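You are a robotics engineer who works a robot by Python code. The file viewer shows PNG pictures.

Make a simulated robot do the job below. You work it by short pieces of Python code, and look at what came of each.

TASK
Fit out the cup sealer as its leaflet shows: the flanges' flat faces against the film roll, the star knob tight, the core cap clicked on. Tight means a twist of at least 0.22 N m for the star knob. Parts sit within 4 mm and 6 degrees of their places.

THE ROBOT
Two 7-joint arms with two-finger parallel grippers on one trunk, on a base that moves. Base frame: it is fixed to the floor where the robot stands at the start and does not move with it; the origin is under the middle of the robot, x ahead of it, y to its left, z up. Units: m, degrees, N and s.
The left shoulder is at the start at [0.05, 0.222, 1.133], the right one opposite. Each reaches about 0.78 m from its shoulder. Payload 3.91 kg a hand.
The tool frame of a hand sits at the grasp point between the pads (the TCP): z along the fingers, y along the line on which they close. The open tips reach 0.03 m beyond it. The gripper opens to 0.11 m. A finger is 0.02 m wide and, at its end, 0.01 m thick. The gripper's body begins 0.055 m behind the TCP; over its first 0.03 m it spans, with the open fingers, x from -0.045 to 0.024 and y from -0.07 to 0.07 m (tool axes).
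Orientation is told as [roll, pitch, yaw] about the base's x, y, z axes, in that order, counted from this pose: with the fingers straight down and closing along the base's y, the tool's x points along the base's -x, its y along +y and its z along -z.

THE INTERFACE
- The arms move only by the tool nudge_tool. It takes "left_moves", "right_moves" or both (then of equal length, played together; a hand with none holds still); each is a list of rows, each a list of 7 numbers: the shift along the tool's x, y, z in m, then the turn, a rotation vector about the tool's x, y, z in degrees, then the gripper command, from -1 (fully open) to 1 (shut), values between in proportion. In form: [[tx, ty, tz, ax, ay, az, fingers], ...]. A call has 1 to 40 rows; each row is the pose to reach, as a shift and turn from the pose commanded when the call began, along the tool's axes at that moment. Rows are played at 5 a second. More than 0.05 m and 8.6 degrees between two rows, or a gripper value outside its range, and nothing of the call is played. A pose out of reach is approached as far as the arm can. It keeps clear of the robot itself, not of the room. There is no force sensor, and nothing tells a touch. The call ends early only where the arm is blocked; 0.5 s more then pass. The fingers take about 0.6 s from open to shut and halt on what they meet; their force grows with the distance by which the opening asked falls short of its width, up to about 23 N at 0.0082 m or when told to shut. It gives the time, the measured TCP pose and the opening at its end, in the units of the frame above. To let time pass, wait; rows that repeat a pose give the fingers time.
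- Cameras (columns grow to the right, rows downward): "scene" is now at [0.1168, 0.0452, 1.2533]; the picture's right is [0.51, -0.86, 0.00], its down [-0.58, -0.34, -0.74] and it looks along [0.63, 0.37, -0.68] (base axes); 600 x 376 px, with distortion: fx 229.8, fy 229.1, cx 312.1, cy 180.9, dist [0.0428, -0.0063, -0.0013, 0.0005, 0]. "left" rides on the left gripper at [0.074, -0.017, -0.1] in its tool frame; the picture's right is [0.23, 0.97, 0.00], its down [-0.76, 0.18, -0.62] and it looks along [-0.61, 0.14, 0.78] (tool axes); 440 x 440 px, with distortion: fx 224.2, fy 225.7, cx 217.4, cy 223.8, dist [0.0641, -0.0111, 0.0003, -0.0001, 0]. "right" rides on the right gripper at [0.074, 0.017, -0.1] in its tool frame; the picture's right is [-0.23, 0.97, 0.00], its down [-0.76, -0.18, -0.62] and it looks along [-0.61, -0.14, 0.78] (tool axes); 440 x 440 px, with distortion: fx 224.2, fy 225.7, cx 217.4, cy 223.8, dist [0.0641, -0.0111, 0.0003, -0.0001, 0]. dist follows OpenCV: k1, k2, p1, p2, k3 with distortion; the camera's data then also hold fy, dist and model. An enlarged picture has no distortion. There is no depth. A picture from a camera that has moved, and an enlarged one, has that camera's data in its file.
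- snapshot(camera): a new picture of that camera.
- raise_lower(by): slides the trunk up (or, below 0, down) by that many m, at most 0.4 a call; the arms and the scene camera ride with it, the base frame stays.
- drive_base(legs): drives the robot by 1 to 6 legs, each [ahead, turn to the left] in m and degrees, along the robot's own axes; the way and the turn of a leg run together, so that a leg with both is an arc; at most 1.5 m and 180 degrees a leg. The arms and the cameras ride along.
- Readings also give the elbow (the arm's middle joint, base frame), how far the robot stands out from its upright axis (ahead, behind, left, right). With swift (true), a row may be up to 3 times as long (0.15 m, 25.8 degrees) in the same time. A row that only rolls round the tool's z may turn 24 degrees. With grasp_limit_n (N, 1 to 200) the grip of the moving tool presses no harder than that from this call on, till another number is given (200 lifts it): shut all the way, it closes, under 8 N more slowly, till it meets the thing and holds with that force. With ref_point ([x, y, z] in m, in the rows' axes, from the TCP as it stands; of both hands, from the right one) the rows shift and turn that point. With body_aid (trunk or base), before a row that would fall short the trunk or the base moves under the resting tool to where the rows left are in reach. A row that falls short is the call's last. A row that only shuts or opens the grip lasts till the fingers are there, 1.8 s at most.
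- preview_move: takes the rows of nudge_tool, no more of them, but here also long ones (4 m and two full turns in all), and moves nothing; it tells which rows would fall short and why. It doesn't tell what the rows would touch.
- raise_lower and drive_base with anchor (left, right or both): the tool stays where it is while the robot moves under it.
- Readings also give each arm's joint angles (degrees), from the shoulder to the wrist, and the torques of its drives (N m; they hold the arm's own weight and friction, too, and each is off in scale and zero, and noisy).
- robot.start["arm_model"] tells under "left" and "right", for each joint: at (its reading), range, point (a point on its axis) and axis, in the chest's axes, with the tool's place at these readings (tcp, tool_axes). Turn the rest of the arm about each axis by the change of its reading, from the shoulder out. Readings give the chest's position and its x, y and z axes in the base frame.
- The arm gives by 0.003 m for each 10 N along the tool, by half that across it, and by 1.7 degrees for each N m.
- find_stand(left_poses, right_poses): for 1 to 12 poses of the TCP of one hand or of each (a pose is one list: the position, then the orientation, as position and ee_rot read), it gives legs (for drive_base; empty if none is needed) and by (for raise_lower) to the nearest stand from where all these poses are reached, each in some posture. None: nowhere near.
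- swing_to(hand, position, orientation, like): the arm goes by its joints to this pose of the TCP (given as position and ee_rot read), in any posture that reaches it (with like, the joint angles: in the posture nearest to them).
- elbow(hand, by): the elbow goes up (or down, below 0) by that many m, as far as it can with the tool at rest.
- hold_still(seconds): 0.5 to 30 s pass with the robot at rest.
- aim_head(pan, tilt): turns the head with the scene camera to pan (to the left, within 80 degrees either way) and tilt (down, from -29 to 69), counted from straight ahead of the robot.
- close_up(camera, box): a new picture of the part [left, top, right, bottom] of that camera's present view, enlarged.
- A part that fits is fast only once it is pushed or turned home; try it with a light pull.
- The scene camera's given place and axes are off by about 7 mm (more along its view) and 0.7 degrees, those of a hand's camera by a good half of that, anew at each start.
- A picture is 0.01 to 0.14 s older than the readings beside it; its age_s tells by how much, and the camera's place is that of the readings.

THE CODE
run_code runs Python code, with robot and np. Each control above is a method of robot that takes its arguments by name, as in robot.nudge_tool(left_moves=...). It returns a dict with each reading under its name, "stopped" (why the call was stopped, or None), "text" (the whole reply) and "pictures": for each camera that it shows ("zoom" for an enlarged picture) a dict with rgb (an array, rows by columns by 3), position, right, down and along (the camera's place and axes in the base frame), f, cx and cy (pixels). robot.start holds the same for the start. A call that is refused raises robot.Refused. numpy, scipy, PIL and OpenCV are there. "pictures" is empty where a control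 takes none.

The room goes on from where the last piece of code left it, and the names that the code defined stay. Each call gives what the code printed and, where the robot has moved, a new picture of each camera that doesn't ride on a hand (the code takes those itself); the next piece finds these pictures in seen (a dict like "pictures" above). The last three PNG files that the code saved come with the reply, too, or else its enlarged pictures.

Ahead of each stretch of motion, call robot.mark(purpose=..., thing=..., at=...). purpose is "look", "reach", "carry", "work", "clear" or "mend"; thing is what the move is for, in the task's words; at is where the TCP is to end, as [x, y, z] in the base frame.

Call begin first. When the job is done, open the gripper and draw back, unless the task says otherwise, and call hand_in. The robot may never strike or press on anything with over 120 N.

Request:
begin()

```text
The code runs in /workdir/runs/start0.
time: 0.0
left_position: [0.2606, 0.3068, 1.2629]
left_ee_rot: [-0.1, -0.1, 0.0]
left_gripper_width: 0.11
left_joint angles: [6.4, 128.0, 36.3, 103.7, -38.0, 113.1, -144.0]
left_joint torques: [5.28, 5.93, 2.11, -4.89, 0.1, -0.02, 0.06]
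left_elbow: [0.0443, 0.4453, 1.3264]
right_position: [0.3389, 0.0435, 1.2102]
right_ee_rot: [0.0, 0.0, -0.1]
right_gripper_width: 0.1101
right_joint angles: [116.1, 1.8, -67.8, 79.8, 114.1, -115.2, 88.7]
right_joint torques: [11.62, 1.45, 5.82, -1.71, 0.05, 0.04, -0.08]
right_elbow: [0.3149, -0.2136, 1.2696]
trunk travel left (down, up): [-0.375, 0.107]
robot x, y, heading: [-0.0017, -0.0008, -0.1]
stands out: [0.39, 0.293, 0.524, 0.293]
chest position: [-0.0007, -0.0014, 1.1332]
chest axes: [[1.0, 0.0, 0.0], [0.0, 1.0, 0.0], [0.0, 0.0, 1.0]]
head pan, tilt: [30.5, 42.7]
at 0 s; pictures: scene
```

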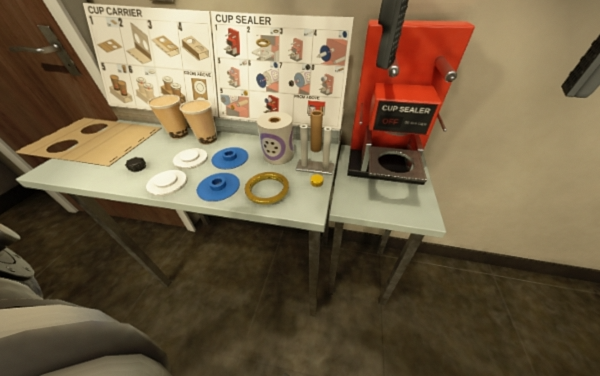

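```python
import json
print(robot.start.keys())
print(robot.start["arm_model"])
p=robot.start['pictures']['scene']
print({k:v for k,v in p.items() if k!='rgb'})
from PIL import Image
def cu(cam,box,name=None):
    r=robot.close_up(camera=cam,box=box)
    z=r['pictures']['zoom']
    if name: Image.fromarray(z['rgb']).save(name)
    return z
z=cu('scene',[205,5,360,130],'a.png'); print(z['rgb'].shape)
z=cu('scene',[340,0,490,200],'b.png')
z=cu('scene',[110,90,350,215],'c.png')
```

```text
dict_keys(['stopped', 'text', 'time', 'left_position', 'left_ee_rot', 'left_gripper_width', 'left_joint angles', 'left_joint torques', 'left_elbow', 'right_position', 'right_ee_rot', 'right_gripper_width', 'right_joint angles', 'right_joint torques', 'right_elbow', 'trunk travel left (down, up)', 'robot x, y, heading', 'stands out', 'chest position', 'chest axes', 'head pan, tilt', 'pictures', 'arm_model'])
{'left': {'at': [6.38, 128.01, 36.25, 103.67, -37.96, 113.09, -144.04], 'range': [[-66.0, 170.0], [-23.0, 147.0], [-147.0, 147.0], [2.0, 144.0], [-164.0, 164.0], [-115.0, 115.0], [-172.0, 172.0]], 'point': [[0.05, 0.1578, 0.0], [0.05, 0.2222, 0.0], [0.0439, 0.2926, 0.0546], [0.0446, 0.4494, 0.1932], [0.1155, 0.4133, 0.2438], [0.2613, 0.3075, 0.3207], [0.2613, 0.3075, 0.2657]], 'axis': [[0.0, -1.0, 0.0], [0.9938, 0.0, 0.1111], [0.0684, -0.7879, -0.612], [0.6583, 0.4966, -0.5658], [-0.7446, 0.54, -0.3923], [0.5871, 0.8095, 0.0001], [-0.0002, 0.0, 1.0]], 'slides': [False, False, False, False, False, False, False], 'tcp': [0.2613, 0.3075, 0.1307], 'tool_axes': [[-1.0, -0.0002, -0.0002], [-0.0002, 1.0, 0.0], [0.0002, 0.0, -1.0]]}, 'right': {'at': [116.07, 1.85, -67.76, 79.81, 114.12, -115.17, 88.66], 'range': [[-66.0, 170.0], [-23.0, 147.0], [-147.0, 147.0], [2.0, 144.0], [-164.0, 164.0],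 [-115.0, 115.0], [-172.0, 172.0]], 'point': [[0.05, -0.1578, 0.0], [0.05, -0.2222, 0.0], [0.1302, -0.2251, 0.0392], [0.3144, -0.2133, 0.1378], [0.3345, -0.1339, 0.1844], [0.3387, 0.0433, 0.2677], [0.3387, 0.0433, 0.2127]], 'axis': [[0.0, -1.0, 0.0], [0.4395, 0.0, -0.8982], [0.8978, -0.0322, 0.4393], [-0.4178, -0.3784, 0.826], [0.0214, 0.9048, 0.4253], [0.9997, -0.0237, 0.0], [0.0, 0.0001, -1.0]], 'slides': [False, False, False, False, False, False, False], 'tcp': [0.3387, 0.0434, 0.0777], 'tool_axes': [[-1.0, 0.0002, 0.0], [0.0002, 1.0, 0.0001], [0.0, 0.0001, -1.0]]}}
{'position': array([0.1168, 0.0452, 1.2533]), 'right': array([ 0.507 , -0.8619,  0.    ]), 'down': array([-0.5842, -0.3437, -0.7352]), 'along': array([ 0.6337,  0.3728, -0.6778]), 'f': 229.8, 'cx': 312.1, 'cy': 180.9, 'fy': 229.1, 'dist': array([ 0.0428, -0.0063, -0.0013,  0.0005,  0.    ]), 'model': 'radial', 'age_s': 0.043}
(377, 600, 3)
at 0 s; pictures: a.png, b.png, c.png
```

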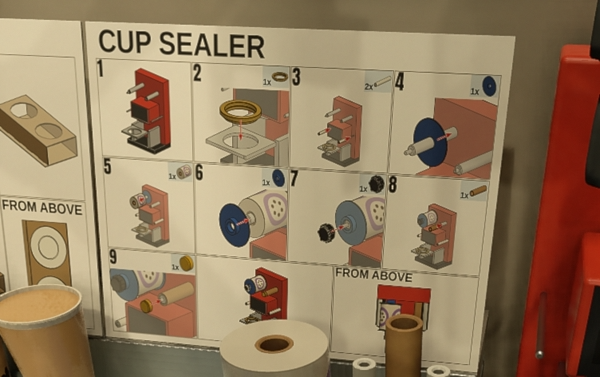

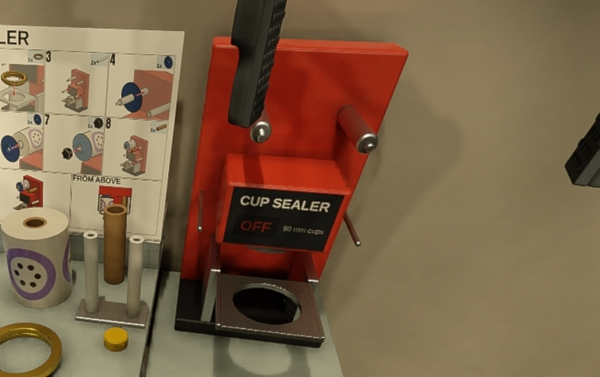

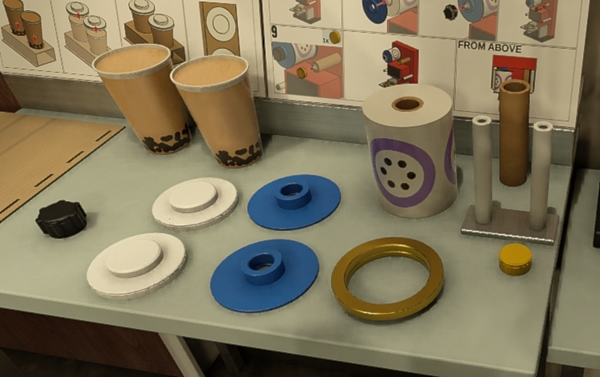

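```python
def montage(items,name,cols=2):
    ims=[Image.fromarray(i) for i in items]
    w=max(i.width for i in ims);h=max(i.height for i in ims)
    rows=(len(ims)+cols-1)//cols
    M=Image.new('RGB',(w*cols,h*rows))
    for k,i in enumerate(ims): M.paste(i,((k%cols)*w,(k//cols)*h))
    M.save(name)
a=[cu('scene',b)['rgb'] for b in ([208,22,288,68],[275,22,355,68],[212,55,285,100],[275,58,350,103])]
montage(a,'a.png')
a=[cu('scene',b)['rgb'] for b in ([212,82,285,128],[275,85,350,131])]
montage(a,'b.png')
```

```text
at 0 s; pictures: a.png, b.png
```

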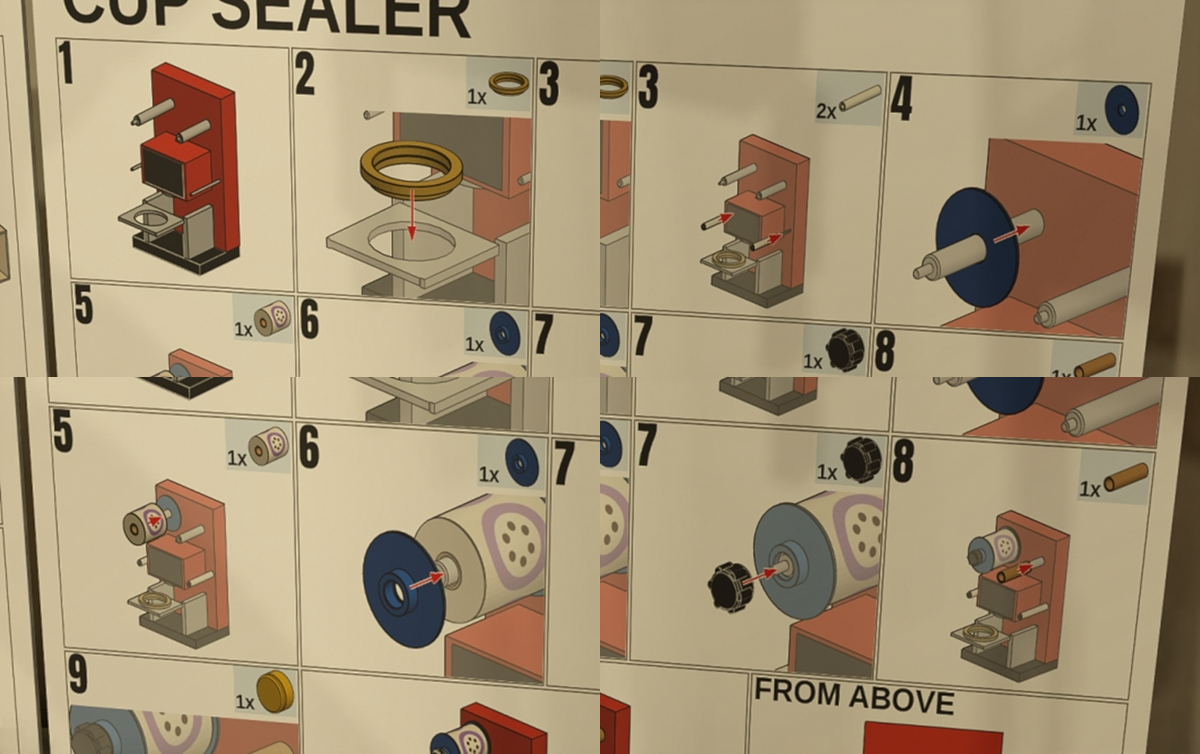

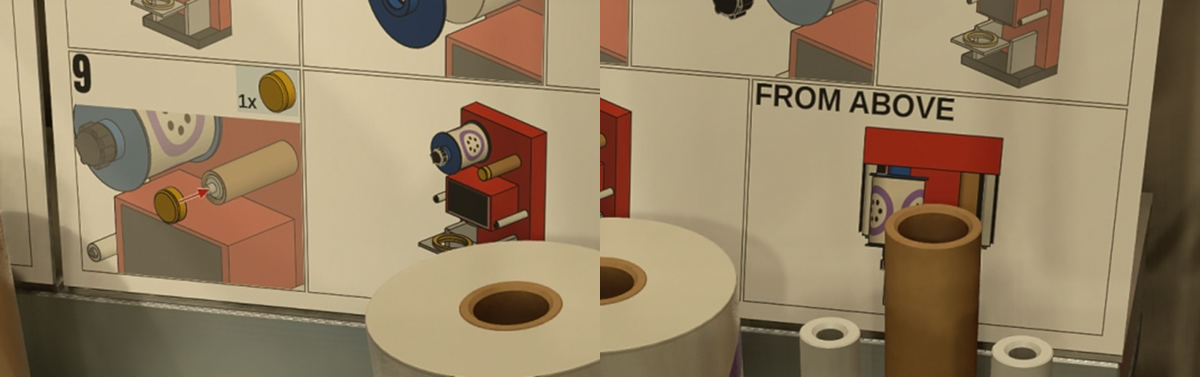

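```python
L=robot.snapshot(camera='left')['pictures']['left']; R=robot.snapshot(camera='right')['pictures']['right']
for p in (L,R): print({k:v for k,v in p.items() if k!='rgb'})
montage([np.array(Image.fromarray(p['rgb']).resize((880,880),Image.LANCZOS)) for p in (L,R)],'a.png')
```

```text
{'position': array([0.1885, 0.2892, 1.3635]), 'right': array([-0.2273,  0.9738,  0.0024]), 'down': array([0.762 , 0.1763, 0.6232]), 'along': array([ 0.6065,  0.1435, -0.7821]), 'f': 224.2, 'cx': 217.4, 'cy': 223.8, 'fy': 225.7, 'dist': array([ 0.0641, -0.0111,  0.0003, -0.0001,  0.    ]), 'model': 'radial', 'age_s': 0.028}
{'position': array([0.2662, 0.0608, 1.3108]), 'right': array([2.275e-01, 9.738e-01, 8.000e-04]), 'down': array([ 0.7617, -0.1785,  0.623 ]), 'along': array([ 0.6068, -0.1412, -0.7823]), 'f': 224.2, 'cx': 217.4, 'cy': 223.8, 'fy': 225.7, 'dist': array([ 0.0641, -0.0111,  0.0003, -0.0001,  0.    ]), 'model': 'radial', 'age_s': 0.041}
at 0 s; pictures: a.png
```

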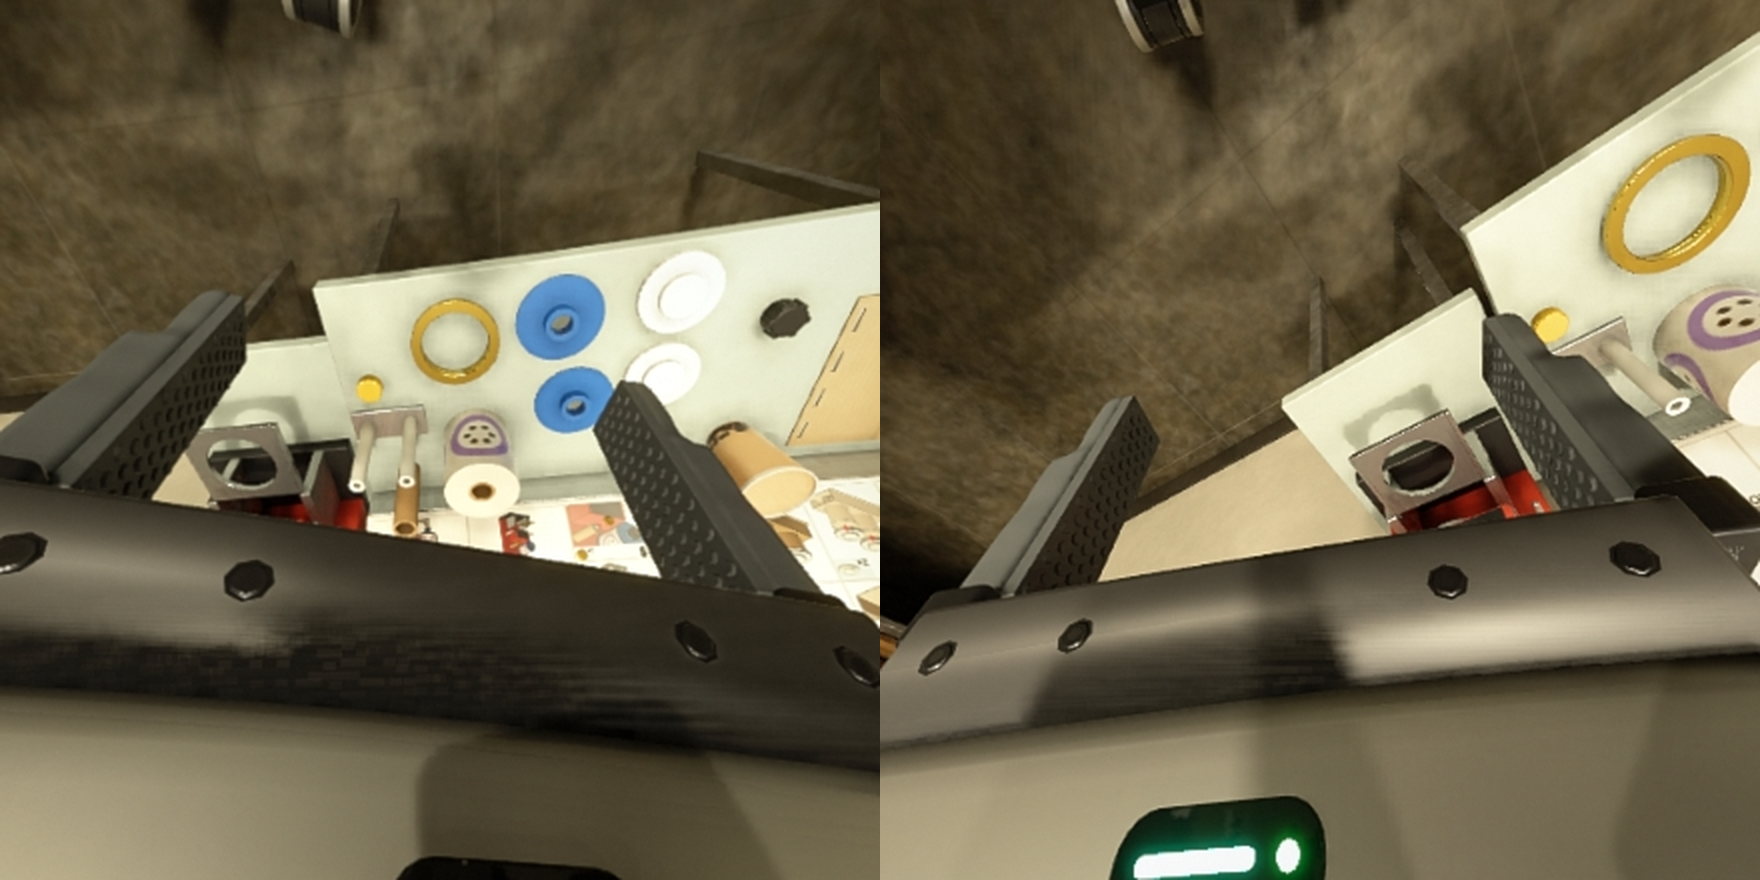

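```python
import cv2
from scipy.spatial.transform import Rotation as Rot
from PIL import ImageDraw
np.set_printoptions(precision=4,suppress=True,linewidth=160)
def ray(p,uv):
    u,v=uv
    fy=p.get('fy',p['f'])
    if p.get('dist') is not None and np.any(np.array(p['dist'])!=0):
        K=np.array([[p['f'],0,p['cx']],[0,fy,p['cy']],[0,0,1.]])
        x,y=cv2.undistortPoints(np.array([[[u,v]]],float),K,np.array(p['dist'],float))[0,0]
    else:
        x=(u-p['cx'])/p['f'];y=(v-p['cy'])/fy
    d=np.array(p['along'])+x*np.array(p['right'])+y*np.array(p['down'])
    return np.array(p['position'],float),d/np.linalg.norm(d)
def proj(p,P):
    P=np.atleast_2d(P)-p['position']
    c=np.c_[P@p['right'],P@p['down'],P@p['along']]
    fy=p.get('fy',p['f'])
    K=np.array([[p['f'],0,p['cx']],[0,fy,p['cy']],[0,0,1.]])
    d=np.array(p['dist'],float) if p.get('dist') is not None else np.zeros(5)
    return cv2.projectPoints(c,np.zeros(3),np.zeros(3),K,d)[0][:,0]
def tri(*obs):
    A=np.zeros((3,3));b=np.zeros(3);rs=[ray(p,uv) for p,uv in obs]
    for o,d in rs:
        M=np.eye(3)-np.outer(d,d);A+=M;b+=M@o
    X=np.linalg.solve(A,b)
    return X,np.array([np.linalg.norm(np.cross(X-o,d)) for o,d in rs])
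def onp(p,uv,ax,val):
    o,d=ray(p,uv); return o+d*(val-o[ax])/d[ax]
def save(p,name,s=1):
    im=Image.fromarray(p['rgb'])
    if s!=1: im=im.resize((int(im.width*s),int(im.height*s)),Image.LANCZOS)
    im.save(name)
S0=robot.snapshot(camera='scene')['pictures']['scene']; L0=L;R0=R
zS1=cu('scene',[235,100,345,210]);print({k:v for k,v in zS1.items() if k!='rgb'},zS1['rgb'].shape)
zL1=cu('left',[160,135,270,275]);print({k:v for k,v in zL1.items() if k!='rgb'},zL1['rgb'].shape)
zR1=cu('right',[310,55,440,230])
save(zS1,'a.png',2);save(zL1,'b.png',2);save(zR1,'c.png',2)
```

```text
{'position': array([0.1168, 0.0452, 1.2533]), 'right': array([ 0.507 , -0.8619,  0.    ]), 'down': array([-0.5842, -0.3437, -0.7352]), 'along': array([ 0.6337,  0.3728, -0.6778]), 'f': 788.0, 'cx': 375.2, 'cy': 276.4, 'age_s': 0.043} (377, 600, 3)
{'position': array([0.1885, 0.2892, 1.3635]), 'right': array([-0.2273,  0.9738,  0.0024]), 'down': array([0.762 , 0.1763, 0.6232]), 'along': array([ 0.6065,  0.1435, -0.7821]), 'f': 714.4, 'cx': 227.6, 'cy': 278.4, 'age_s': 0.028} (440, 440, 3)
at 0 s; pictures: a.png, b.png, c.png
```

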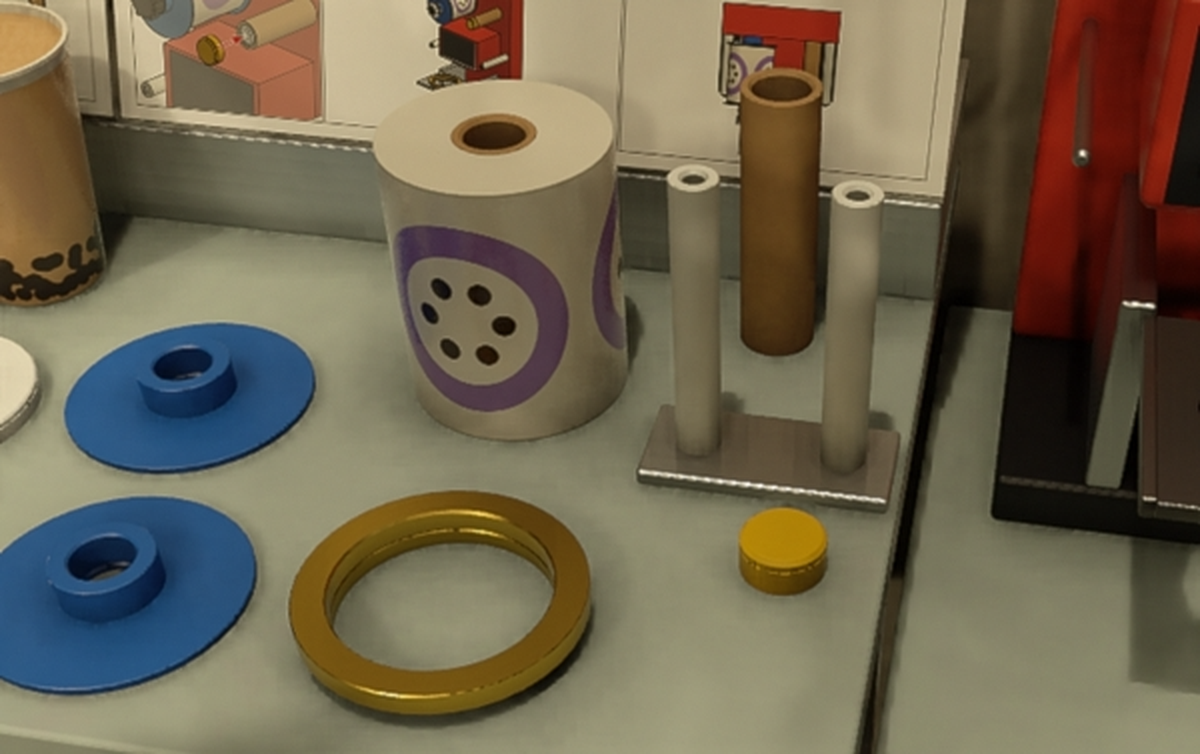

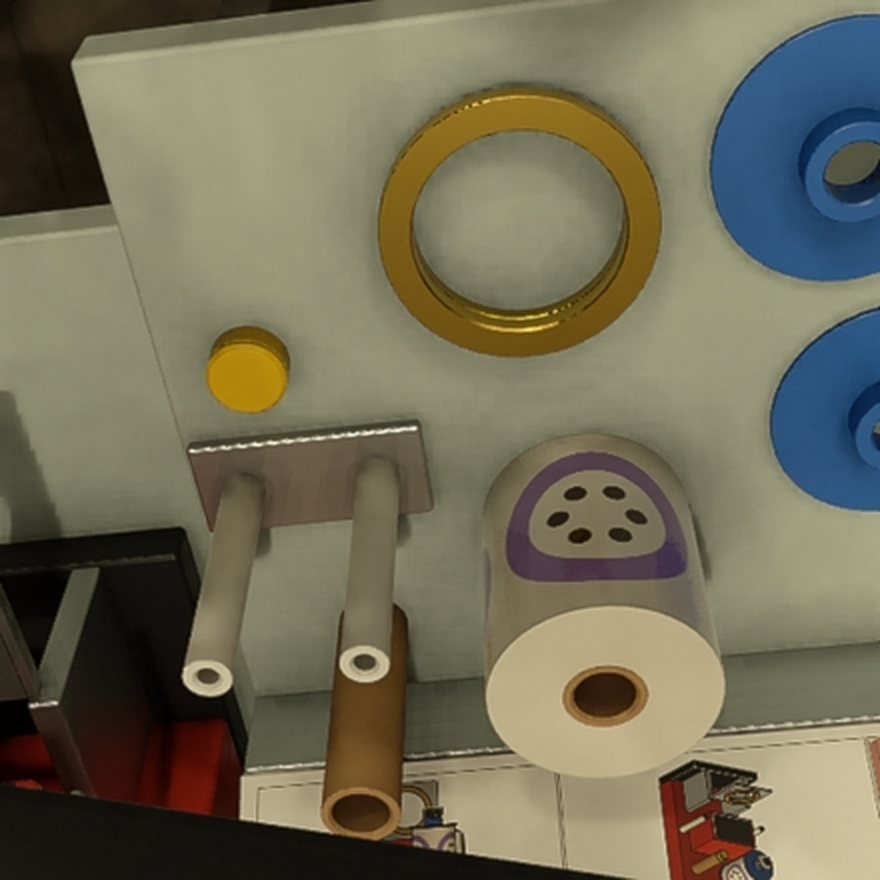

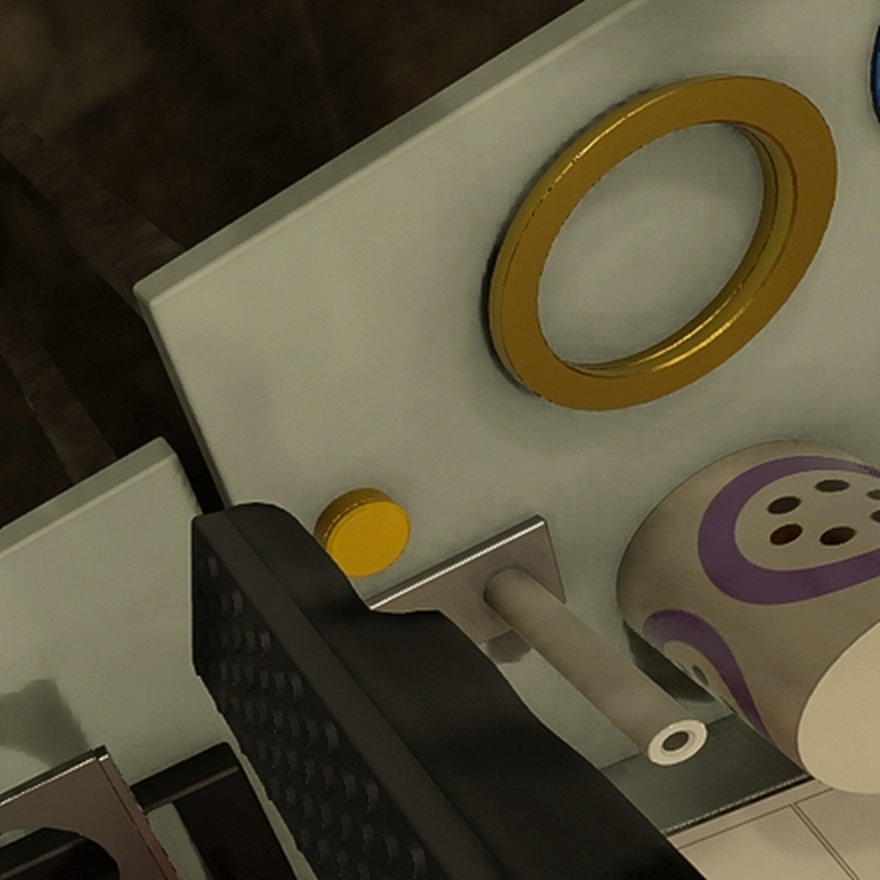

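```python
def h(u,v,s=2): return ((u+0.5)/s-0.5,(v+0.5)/s-0.5)
print('cap',tri((zS1,h(784,535)),(zL1,h(248,377)),(zR1,h(368,538))))
print('rollerL top',tri((zS1,h(693,178)),(zL1,h(365,662)),(zR1,h(677,741))))
print('rollerR top',tri((zS1,h(857,193)),(zL1,h(208,677))))
print('core top',tri((zS1,h(782,87)),(zL1,h(361,812))))
print('roll top',tri((zS1,h(494,133)),(zL1,h(605,695))))
print('rack FL corner',tri((zS1,h(641,467)),(zL1,h(417,428)),(zR1,h(542,520))))
print('rack FR corner',tri((zS1,h(886,499)),(zL1,h(189,451))))
print('table corner',tri((zL1,h(74,63)),(zR1,h(151,303))))
print('ring',tri((zS1,h(441,591)),(zL1,h(520,226)),(zR1,h(668,245))))
zS2=cu('scene',[345,10,485,100]);zS3=cu('scene',[335,100,465,200])
zL2=cu('left',[80,195,195,275]);zR2=cu('right',[225,185,345,280])
save(zS2,'a.png',2);save(zS3,'b.png',2);
montage([np.array(Image.fromarray(p['rgb']).resize((880,880),Image.LANCZOS)) for p in (zL2,zR2)],'c.png')
```

```text
cap (array([0.5359, 0.2756, 0.8197]), array([0.0023, 0.0037, 0.0027]))
rollerL top (array([0.5794, 0.3426, 0.9422]), array([0.0027, 0.003 , 0.0026]))
rollerR top (array([0.5965, 0.2822, 0.9462]), array([0.002, 0.002]))
core top (array([0.6719, 0.3582, 0.938 ]), array([0.0025, 0.0025]))
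roll top (array([0.5803, 0.4442, 0.9353]), array([0.0021, 0.0021]))
rack FL corner (array([0.5501, 0.355 , 0.8116]), array([0.003 , 0.0033, 0.0031]))
rack FR corner (array([0.5823, 0.2542, 0.8153]), array([0.002, 0.002]))
table corner (array([0.4219, 0.1884, 0.7944]), array([0.0032, 0.0032]))
ring (array([0.438 , 0.3748, 0.8212]), array([0.002 , 0.0036, 0.0028]))
at 0 s; pictures: a.png, b.png, c.png
```

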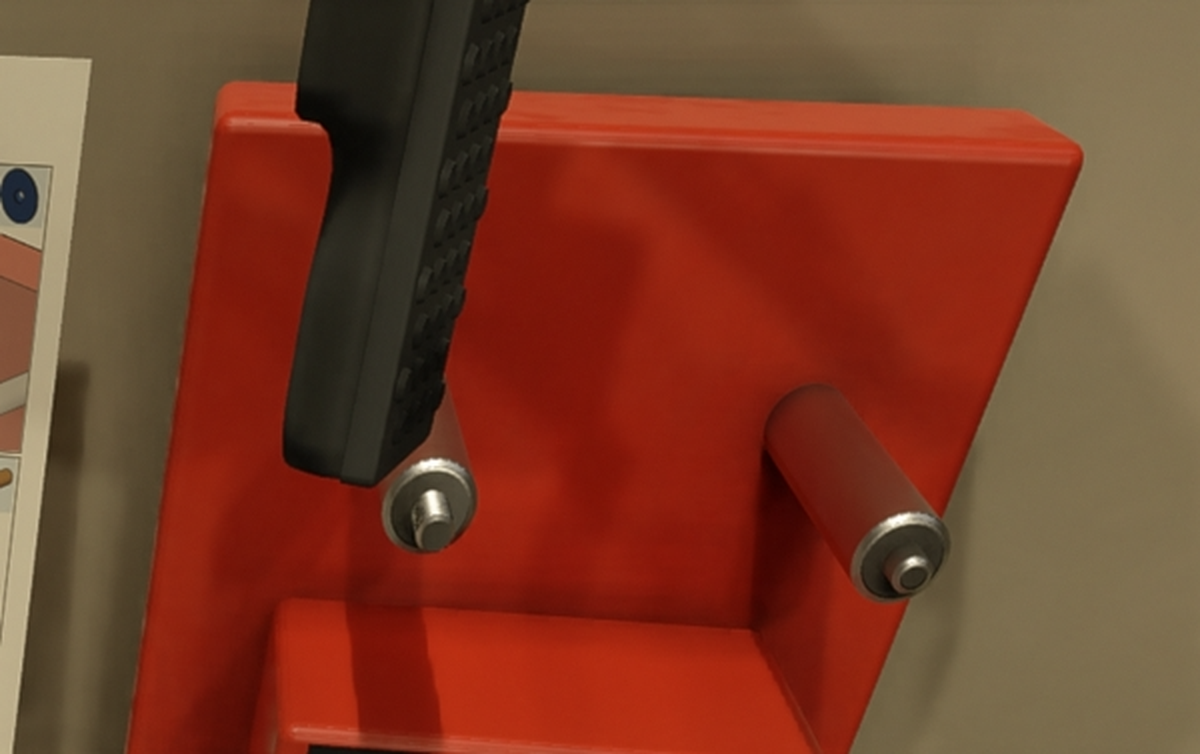

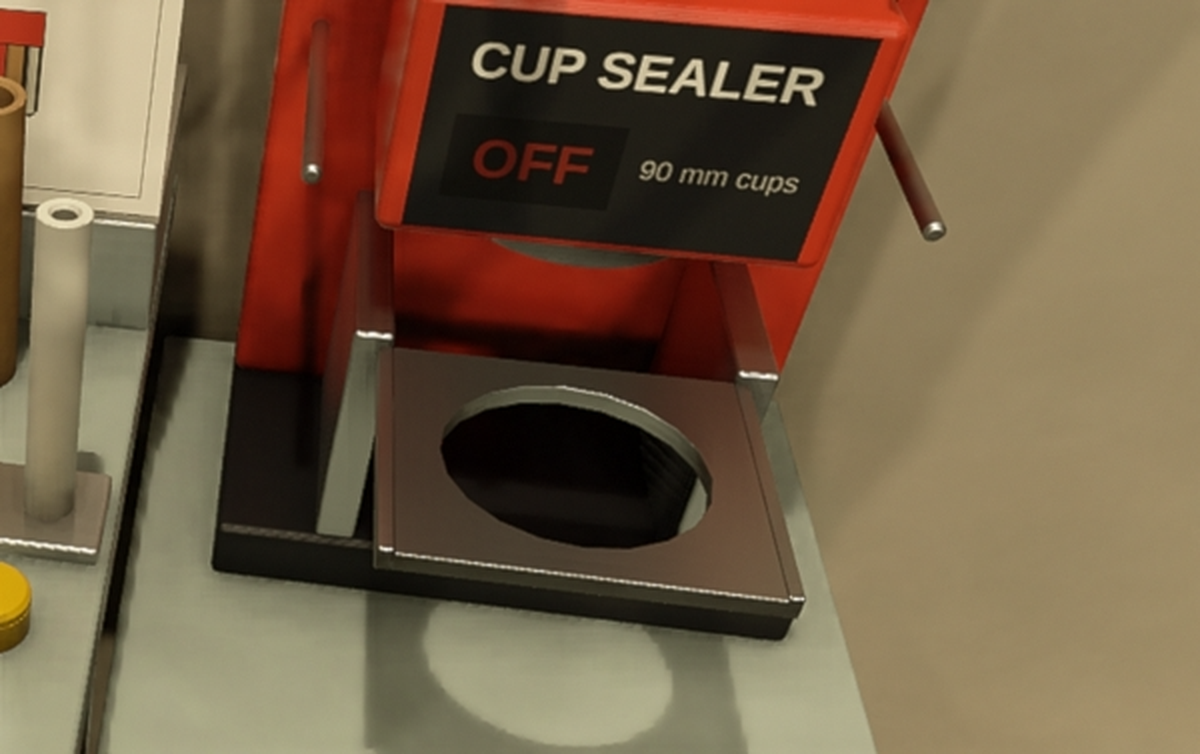

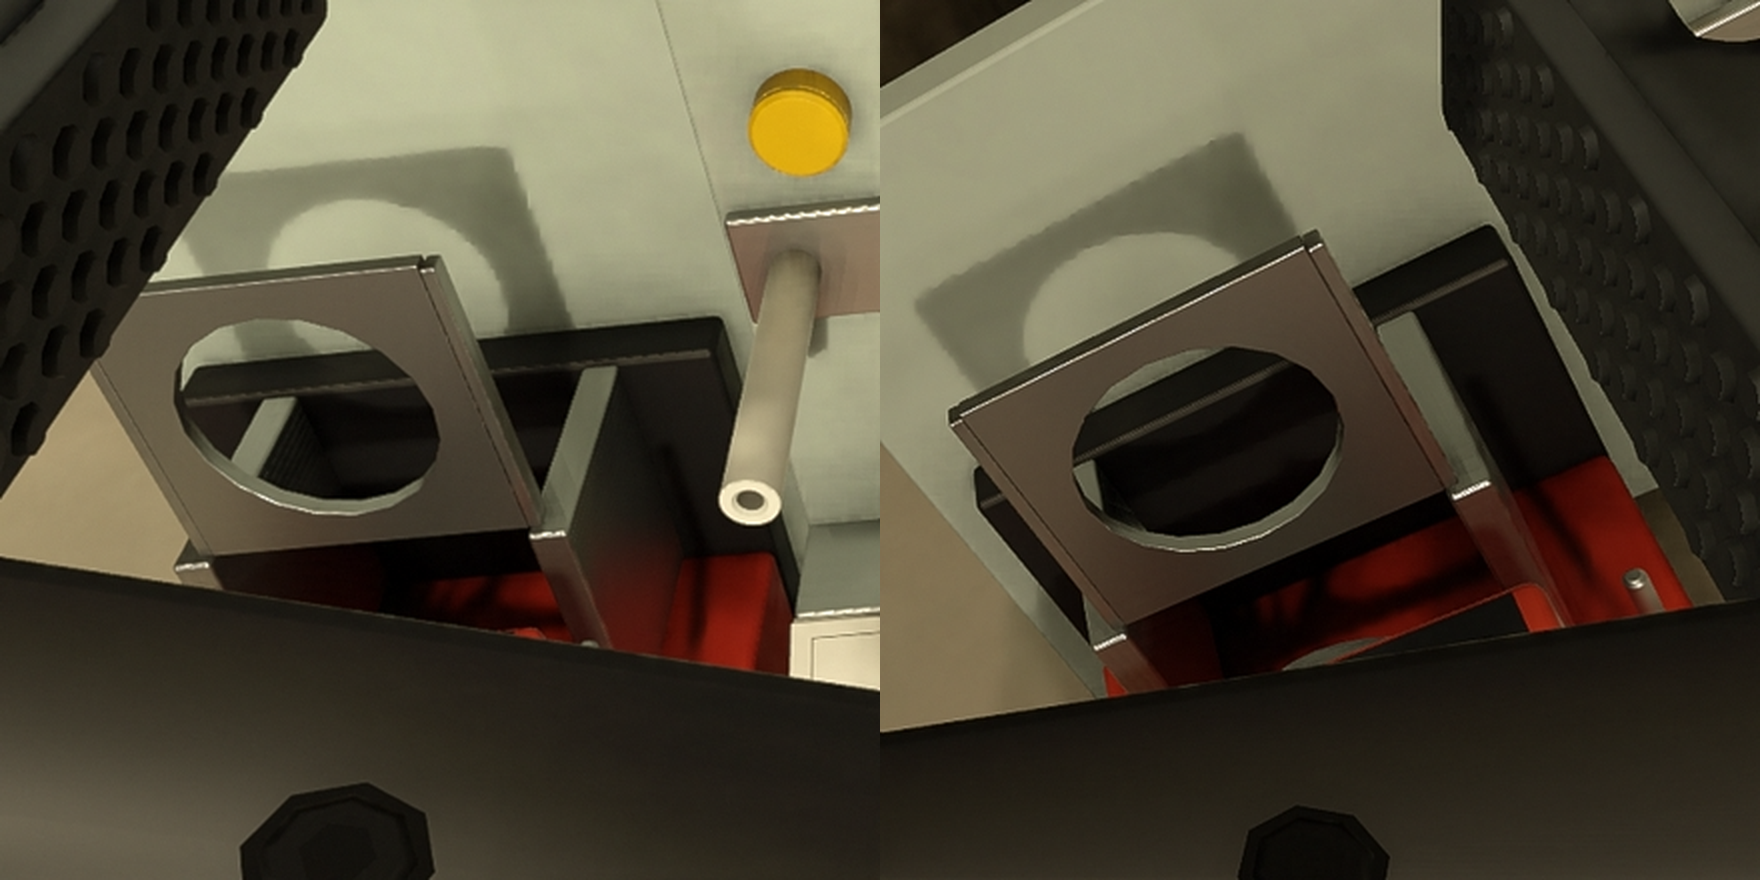

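```python
def hr(u,v): return h(u-880,v)
print('tray FL',tri((zS3,h(378,551)),(zL2,h(433,267)),(zR2,hr(1318,246))))
print('tray FR',tri((zS3,h(804,599)),(zR2,hr(950,424))))
print('cheek L front top, left',tri((zS3,h(356,333)),(zL2,h(567,533)),(zR2,hr(1489,484))))
print('cheek L front top, right',tri((zS3,h(392,336)),(zL2,h(531,536)),(zR2,hr(1453,497))))
print('cheek R front top, right',tri((zS3,h(778,377)),(zL2,h(176,568)),(zR2,hr(1096,647))))
print('cheek R front top, left',tri((zS3,h(739,374)),(zL2,h(209,565)),(zR2,hr(1125,636))))
print('pin L tip',tri((zS3,h(312,175)),(zR2,hr(1633,577))))
print('base FL top',tri((zS3,h(222,527)),(zL2,h(712,354)),(zR2,hr(1508,262))))
print('base FL bottom',tri((zS3,h(213,568)),(zL2,h(720,318)),(zR2,hr(1492,225))))
zL3=cu('left',[245,115,420,230]);zS4=cu('scene',[115,135,260,210])
save(zL3,'a.png',2);save(zS4,'b.png',2)
```

```text
tray FL (array([0.6138, 0.1528, 0.836 ]), array([0.0011, 0.0033, 0.0032]))
tray FR (array([0.6693, 0.0145, 0.8336]), array([0.0009, 0.0009]))
cheek L front top, left (array([0.7355, 0.2092, 0.8415]), array([0.0013, 0.0032, 0.0021]))
cheek L front top, right (array([0.7379, 0.1951, 0.8434]), array([0.0014, 0.0028, 0.0014]))
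cheek R front top, right (array([0.79  , 0.0513, 0.8433]), array([0.0021, 0.0024, 0.002 ]))
cheek R front top, left (array([0.7867, 0.0645, 0.8421]), array([0.001 , 0.0026, 0.002 ]))
pin L tip (array([0.7091, 0.2301, 0.923 ]), array([0.0006, 0.0006]))
base FL top (array([0.7217, 0.251 , 0.7275]), array([0.0009, 0.003 , 0.0023]))
base FL bottom (array([0.7177, 0.2511, 0.705 ]), array([0.0008, 0.0029, 0.0024]))
at 0 s; pictures: a.png, b.png
```

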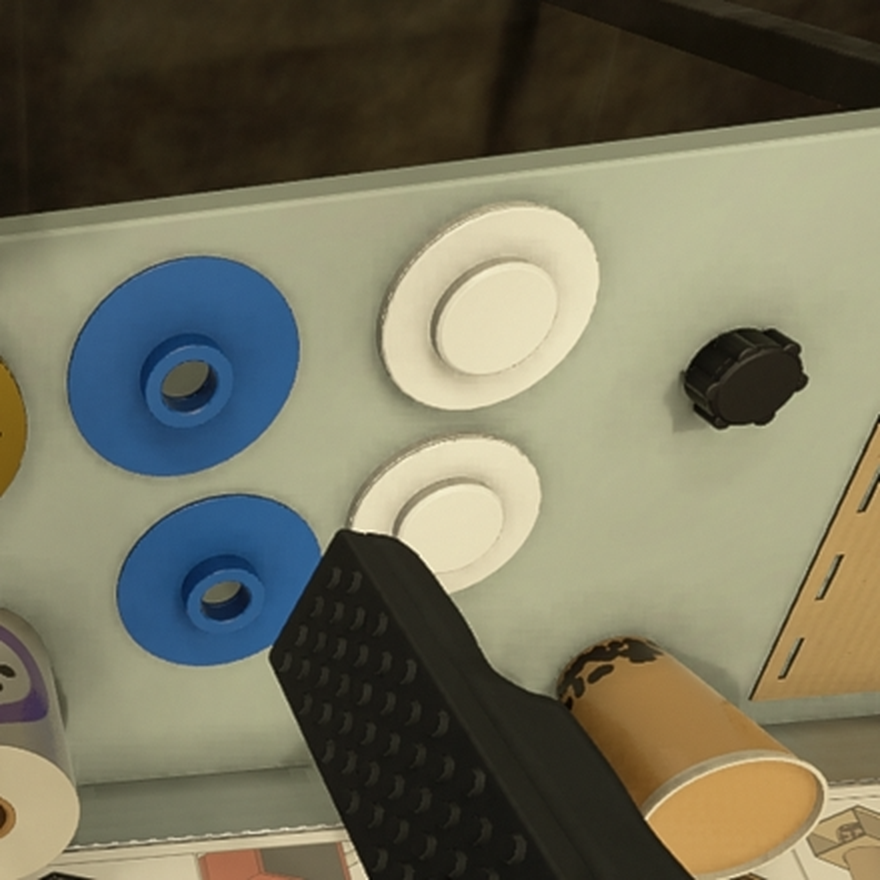

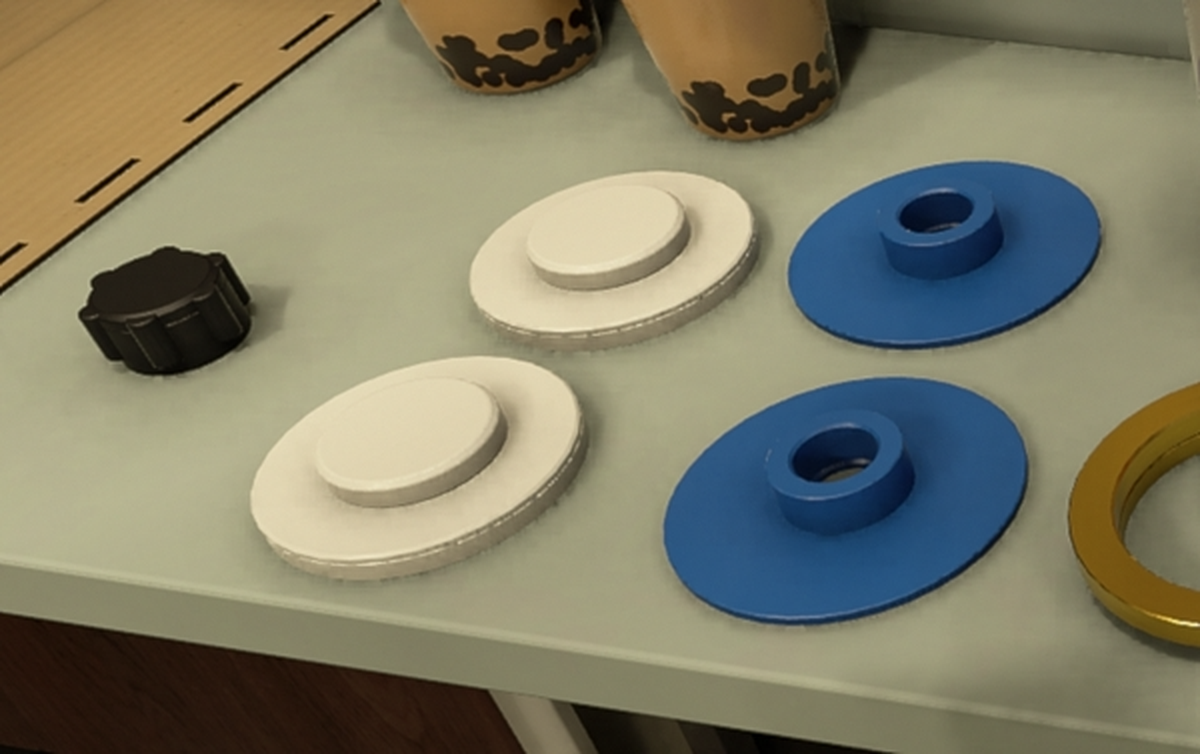

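```python
TH=np.radians(19.5)
def Rz(a): return np.array([[np.cos(a),-np.sin(a),0],[np.sin(a),np.cos(a),0],[0,0,1]])
RM=Rz(TH)
def toM(P): return np.asarray(P)@RM
def frM(P): return np.asarray(P)@RM.T
print('flangeA hub',toM(tri((zS4,h(834,455)),(zL3,h(188,386)))[0]))
print('flangeB hub',toM(tri((zS4,h(937,213)),(zL3,h(225,600)))[0]))
print('knob',toM(tri((zS4,h(152,282)),(zL3,h(757,384)))[0]))
def circ(p,pts,ax,val,s=2):
    P=np.array([onp(p,h(*q,s),ax,val) for q in pts]); o=[i for i in range(3) if i!=ax]
    Q=P[:,o];A=np.c_[2*Q,np.ones(len(Q))];b=(Q**2).sum(1);x=np.linalg.lstsq(A,b,rcond=None)[0]
    r=np.sqrt(x[2]+x[0]**2+x[1]**2);c=np.zeros(3);c[o]=x[:2];c[ax]=val
    return toM(c),2*r,np.abs(np.linalg.norm(Q-x[:2],axis=1)-r).max()
print('flA',circ(zL3,[(68,382),(150,476),(299,345),(205,256),(250,432)],2,.805))
print('flA S',circ(zS4,[(665,525),(800,619),(1027,468),(900,377),(950,577)],2,.805))
print('hubA',circ(zL3,[(145,390),(185,427),(232,382),(192,346)],2,.82),circ(zL3,[(161,389),(186,412),(217,383),(191,360)],2,.82))
print('ring',circ(zL1,[(379,228),(518,356),(661,222),(520,96)],2,.821),circ(zL1,[(412,226),(520,329),(629,222),(520,129)],2,.821))
print('roll',circ(zL1,[(486,695),(605,777),(724,686),(605,606)],2,.935),circ(zL1,[(574,696),(605,718),(637,694),(605,673)],2,.935))
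print('cap',circ(zL1,[(207,378),(248,412),(289,374),(248,341)],2,.82))
print('roller',circ(zL1,[(340,663),(365,681),(390,661),(365,645)],2,.943))
print('core',circ(zL1,[(322,813),(361,838),(401,811),(361,787)],2,.938))
print('knob',circ(zL3,[(714,426),(765,425),(806,379),(799,346),(750,341)],2,.825))
print('tray hole',circ(zS3,[(441,447),(560,387),(712,485),(600,548)],2,.836))
print('wheel',onp(L0,(160,17),2,0.05),onp(R0,(146,24),2,0.05))
print('small table corner',toM(onp(S0,(446,232),2,.705)), toM(onp(S0,(329,219),2,.705)))
print('backplate bottom L',toM(onp(zS3,h(237,366),2,.7275)))
print('table edge',toM(onp(zL3,h(0,243),2,.80)),toM(onp(zL3,h(879,126),2,.80)),toM(onp(zL1,h(74,63),2,.80)))
print('leaflet foot',toM(onp(zS1,h(930,297),2,.80)))
```

```text
flangeA hub [0.5215 0.3409 0.8321]
flangeB hub [0.6479 0.3681 0.8314]
knob [0.5448 0.5995 0.8445]
flA (array([0.525 , 0.3436, 0.805 ]), np.float64(0.11159601166836343), np.float64(0.0030014255333177323))
flA S (array([0.5327, 0.3486, 0.805 ]), np.float64(0.11448986841526232), np.float64(0.000775912635926114))
hubA (array([0.5272, 0.3445, 0.82  ]), np.float64(0.04166778138056947), np.float64(4.2623198732254924e-05)) (array([0.5267, 0.3448, 0.82  ]), np.float64(0.02674238260970919), np.float64(4.3867422219201826e-05))
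ring (array([0.5379, 0.2081, 0.821 ]), np.float64(0.11560679947423333), np.float64(7.601819307549024e-05)) (array([0.5379, 0.2084, 0.821 ]), np.float64(0.08909294483853784), np.float64(7.818304323319036e-05))
roll (array([0.6939, 0.2262, 0.935 ]), np.float64(0.09856011518009972), np.float64(4.133845679359788e-05)) (array([0.6939, 0.2266, 0.935 ]), np.float64(0.026064257102948445), np.float64(4.355029933338951e-05))
cap (array([0.5933, 0.0832, 0.82  ]), np.float64(0.036515302353795416), np.float64(3.37153656926846e-05))
roller (array([0.6571, 0.1316, 0.943 ]), np.float64(0.019830182603043308), np.float64(0.0001371206996788124))
core (array([0.7508, 0.1155, 0.938 ]), np.float64(0.03447113513289041), np.float64(0.00035388457359065983))
knob (array([0.5545, 0.6137, 0.825 ]), np.float64(0.04828754820961598), np.float64(0.0013290881947181643))
tray hole (array([ 0.6987, -0.1347,  0.836 ]), np.float64(0.10222623370255908), np.float64(7.284229708355572e-05))
wheel [0.1825 0.0425 0.05  ] [ 0.1619 -0.215   0.05  ]
small table corner [ 0.5721 -0.2914  0.705 ] [0.5537 0.0354 0.705 ]
backplate bottom L [ 0.8993 -0.0019  0.7275]
table edge [0.4549 0.2578 0.8   ] [0.4478 0.6441 0.8   ] [0.4555 0.0391 0.8   ]
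leaflet foot [0.8167 0.0436 0.8   ]
at 0 s; pictures: none, as the robot has not moved
```

```python
def onM(p,uv,ax,val):
    o,d=ray(p,uv);o=toM(o);d=toM(d);return o+d*(val-o[ax])/d[ax]
for U in (0.89,0.90):
  print('U',U)
  print('R base',onM(zS2,h(812,430),0,U))
  b=onM(zS2,h(812,430),0,U);print('R end',onM(zS2,h(901,556),2,b[2]),onM(zS2,h(901,556),1,b[1]),onM(zS2,h(913,577),1,b[1]))
  print('plate top',onM(zS2,h(220,125),0,U),onM(zS2,h(1082,155),0,U))
  print('pinL base',onM(zS3,h(319,27),0,U))
  print('box back top',onM(zS2,h(278,600),0,U),onM(zS2,h(752,628),0,U))
for U in (0.71,0.72,0.73,.74,.75):
  print(U,'L end',onM(zS2,h(429,505),0,U),'box front',onM(zS3,h(378,224),0,U),onM(zS3,h(818,264),0,U),onM(zS2,h(283,735),0,U),'pinR',onM(zS3,h(934,232),0,U))
AM=robot.start['arm_model']
def fk(side,q,all=False):
    m=AM[side];R=np.eye(3);t=np.zeros(3);pts=[];axs=[]
    for k in range(7):
        a=np.array(m['axis'][k]);a/=np.linalg.norm(a);p=np.array(m['point'][k])
        pts.append(R@p+t);axs.append(R@a)
        Rk=Rot.from_rotvec(a*np.radians(q[k]-m['at'][k])).as_matrix()
        t=t+R@(p-Rk@p);R=R@Rk
    P=R@np.array(m['tcp'])+t;T=R@np.array(m['tool_axes']).T
    return (P,T,np.array(pts),np.array(axs)) if all else (P,T)
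print(fk('left',AM['left']['at'],True))
print(fk('left',[0,0,0,2,0,0,0],True));print(fk('right',[0,0,0,2,0,0,0],True))
```

```text
U 0.89
R base [ 0.89   -0.2124  1.0535]
R end [ 0.7675 -0.2134  1.0535] [ 0.7645 -0.2124  1.0544] [ 0.749  -0.2124  1.0538]
plate top [ 0.89   -0.0037  1.1336] [ 0.89   -0.2622  1.1337]
pinL base [ 0.89   -0.0175  0.9185]
box back top [ 0.89   -0.0486  0.9864] [ 0.89   -0.215   0.9879]
U 0.9
R base [ 0.9    -0.2153  1.0509]
R end [ 0.7759 -0.2163  1.0509] [ 0.7729 -0.2153  1.0518] [ 0.7572 -0.2153  1.0512]
plate top [ 0.9    -0.0038  1.132 ] [ 0.9    -0.2657  1.1322]
pinL base [ 0.9    -0.0178  0.9141]
box back top [ 0.9    -0.0493  0.9829] [ 0.9    -0.2178  0.9845]
0.71 L end [ 0.71   -0.0716  1.0769] box front [ 0.71   -0.0444  0.9248] [ 0.71   -0.1978  0.9257] [ 0.71   -0.0448  1.0106] pinR [ 0.71   -0.2306  0.9422]
0.72 L end [ 0.72   -0.0728  1.0738] box front [ 0.72   -0.0452  0.9192] [ 0.72   -0.2013  0.9201] [ 0.72   -0.0456  1.0064] pinR [ 0.72   -0.2346  0.9369]
0.73 L end [ 0.73   -0.0741  1.0708] box front [ 0.73   -0.046   0.9135] [ 0.73   -0.2047  0.9145] [ 0.73   -0.0464  1.0023] pinR [ 0.73   -0.2386  0.9316]
0.74 L end [ 0.74   -0.0754  1.0678] box front [ 0.74   -0.0468  0.9079] [ 0.74   -0.2082  0.9089] [ 0.74   -0.0472  0.9981] pinR [ 0.74   -0.2426  0.9263]
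0.75 L end [ 0.75   -0.0767  1.0648] box front [ 0.75   -0.0477  0.9023] [ 0.75   -0.2116  0.9033] [ 0.75   -0.0481  0.994 ] pinR [ 0.75   -0.2467  0.921 ]
(array([0.2613, 0.3075, 0.1307]), array([[-1.    , -0.0002,  0.0002],
       [-0.0002,  1.    ,  0.    ],
       [-0.0002,  0.    , -1.    ]]), array([[0.05  , 0.1578, 0.    ],
       [0.05  , 0.2222, 0.    ],
       [0.0439, 0.2926, 0.0546],
       [0.0446, 0.4494, 0.1932],
       [0.1155, 0.4133, 0.2438],
       [0.2613, 0.3075, 0.3207],
       [0.2613, 0.3075, 0.2657]]), array([[ 0.    , -1.    ,  0.    ],
       [ 0.9938,  0.    ,  0.1111],
       [ 0.0684, -0.7879, -0.612 ],
       [ 0.6583,  0.4966, -0.5658],
       [-0.7446,  0.54  , -0.3923],
       [ 0.5871,  0.8095,  0.0001],
       [-0.0002,  0.    ,  1.    ]]))
(array([ 0.0666,  0.2222, -0.776 ]), array([[-0.9994, -0.    ,  0.0349],
       [-0.    ,  1.    , -0.    ],
       [-0.0349, -0.    , -0.9994]]), array([[ 0.05  ,  0.1578,  0.    ],
       [ 0.05  ,  0.2222,  0.    ],
       [ 0.05  ,  0.2221, -0.0893],
       [ 0.07  ,  0.2222, -0.2976],
       [ 0.0532,  0.2221, -0.3904],
       [ 0.06  ,  0.2221, -0.5862],
       [ 0.0619,  0.2222, -0.6411]]), array([[ 0.    , -1.    ,  0.    ],
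       [ 1.    ,  0.    , -0.    ],
       [ 0.    , -0.    ,  1.    ],
       [ 0.    , -1.    ,  0.    ],
       [-0.0349,  0.0001,  0.9994],
       [-0.    , -1.    , -0.    ],
       [-0.0349,  0.    ,  0.9994]]))
(array([ 0.0668, -0.2222, -0.776 ]), array([[-0.9994,  0.0001,  0.0351],
       [ 0.0001,  1.    , -0.    ],
       [-0.0351, -0.    , -0.9994]]), array([[ 0.05  , -0.1578,  0.    ],
       [ 0.05  , -0.2222,  0.    ],
       [ 0.05  , -0.2222, -0.0893],
       [ 0.07  , -0.2222, -0.2976],
       [ 0.0532, -0.2223, -0.3903],
       [ 0.0601, -0.2223, -0.5861],
       [ 0.062 , -0.2223, -0.641 ]]), array([[ 0.    , -1.    ,  0.    ],
       [-1.    ,  0.    , -0.0001],
       [ 0.    ,  0.0001, -1.    ],
       [-0.0001, -1.    , -0.    ],
       [ 0.035 ,  0.    , -0.9994],
       [-0.0002, -1.    , -0.    ],
       [ 0.0351, -0.    , -0.9994]]))
at 0 s; pictures: none, as the robot has not moved
```

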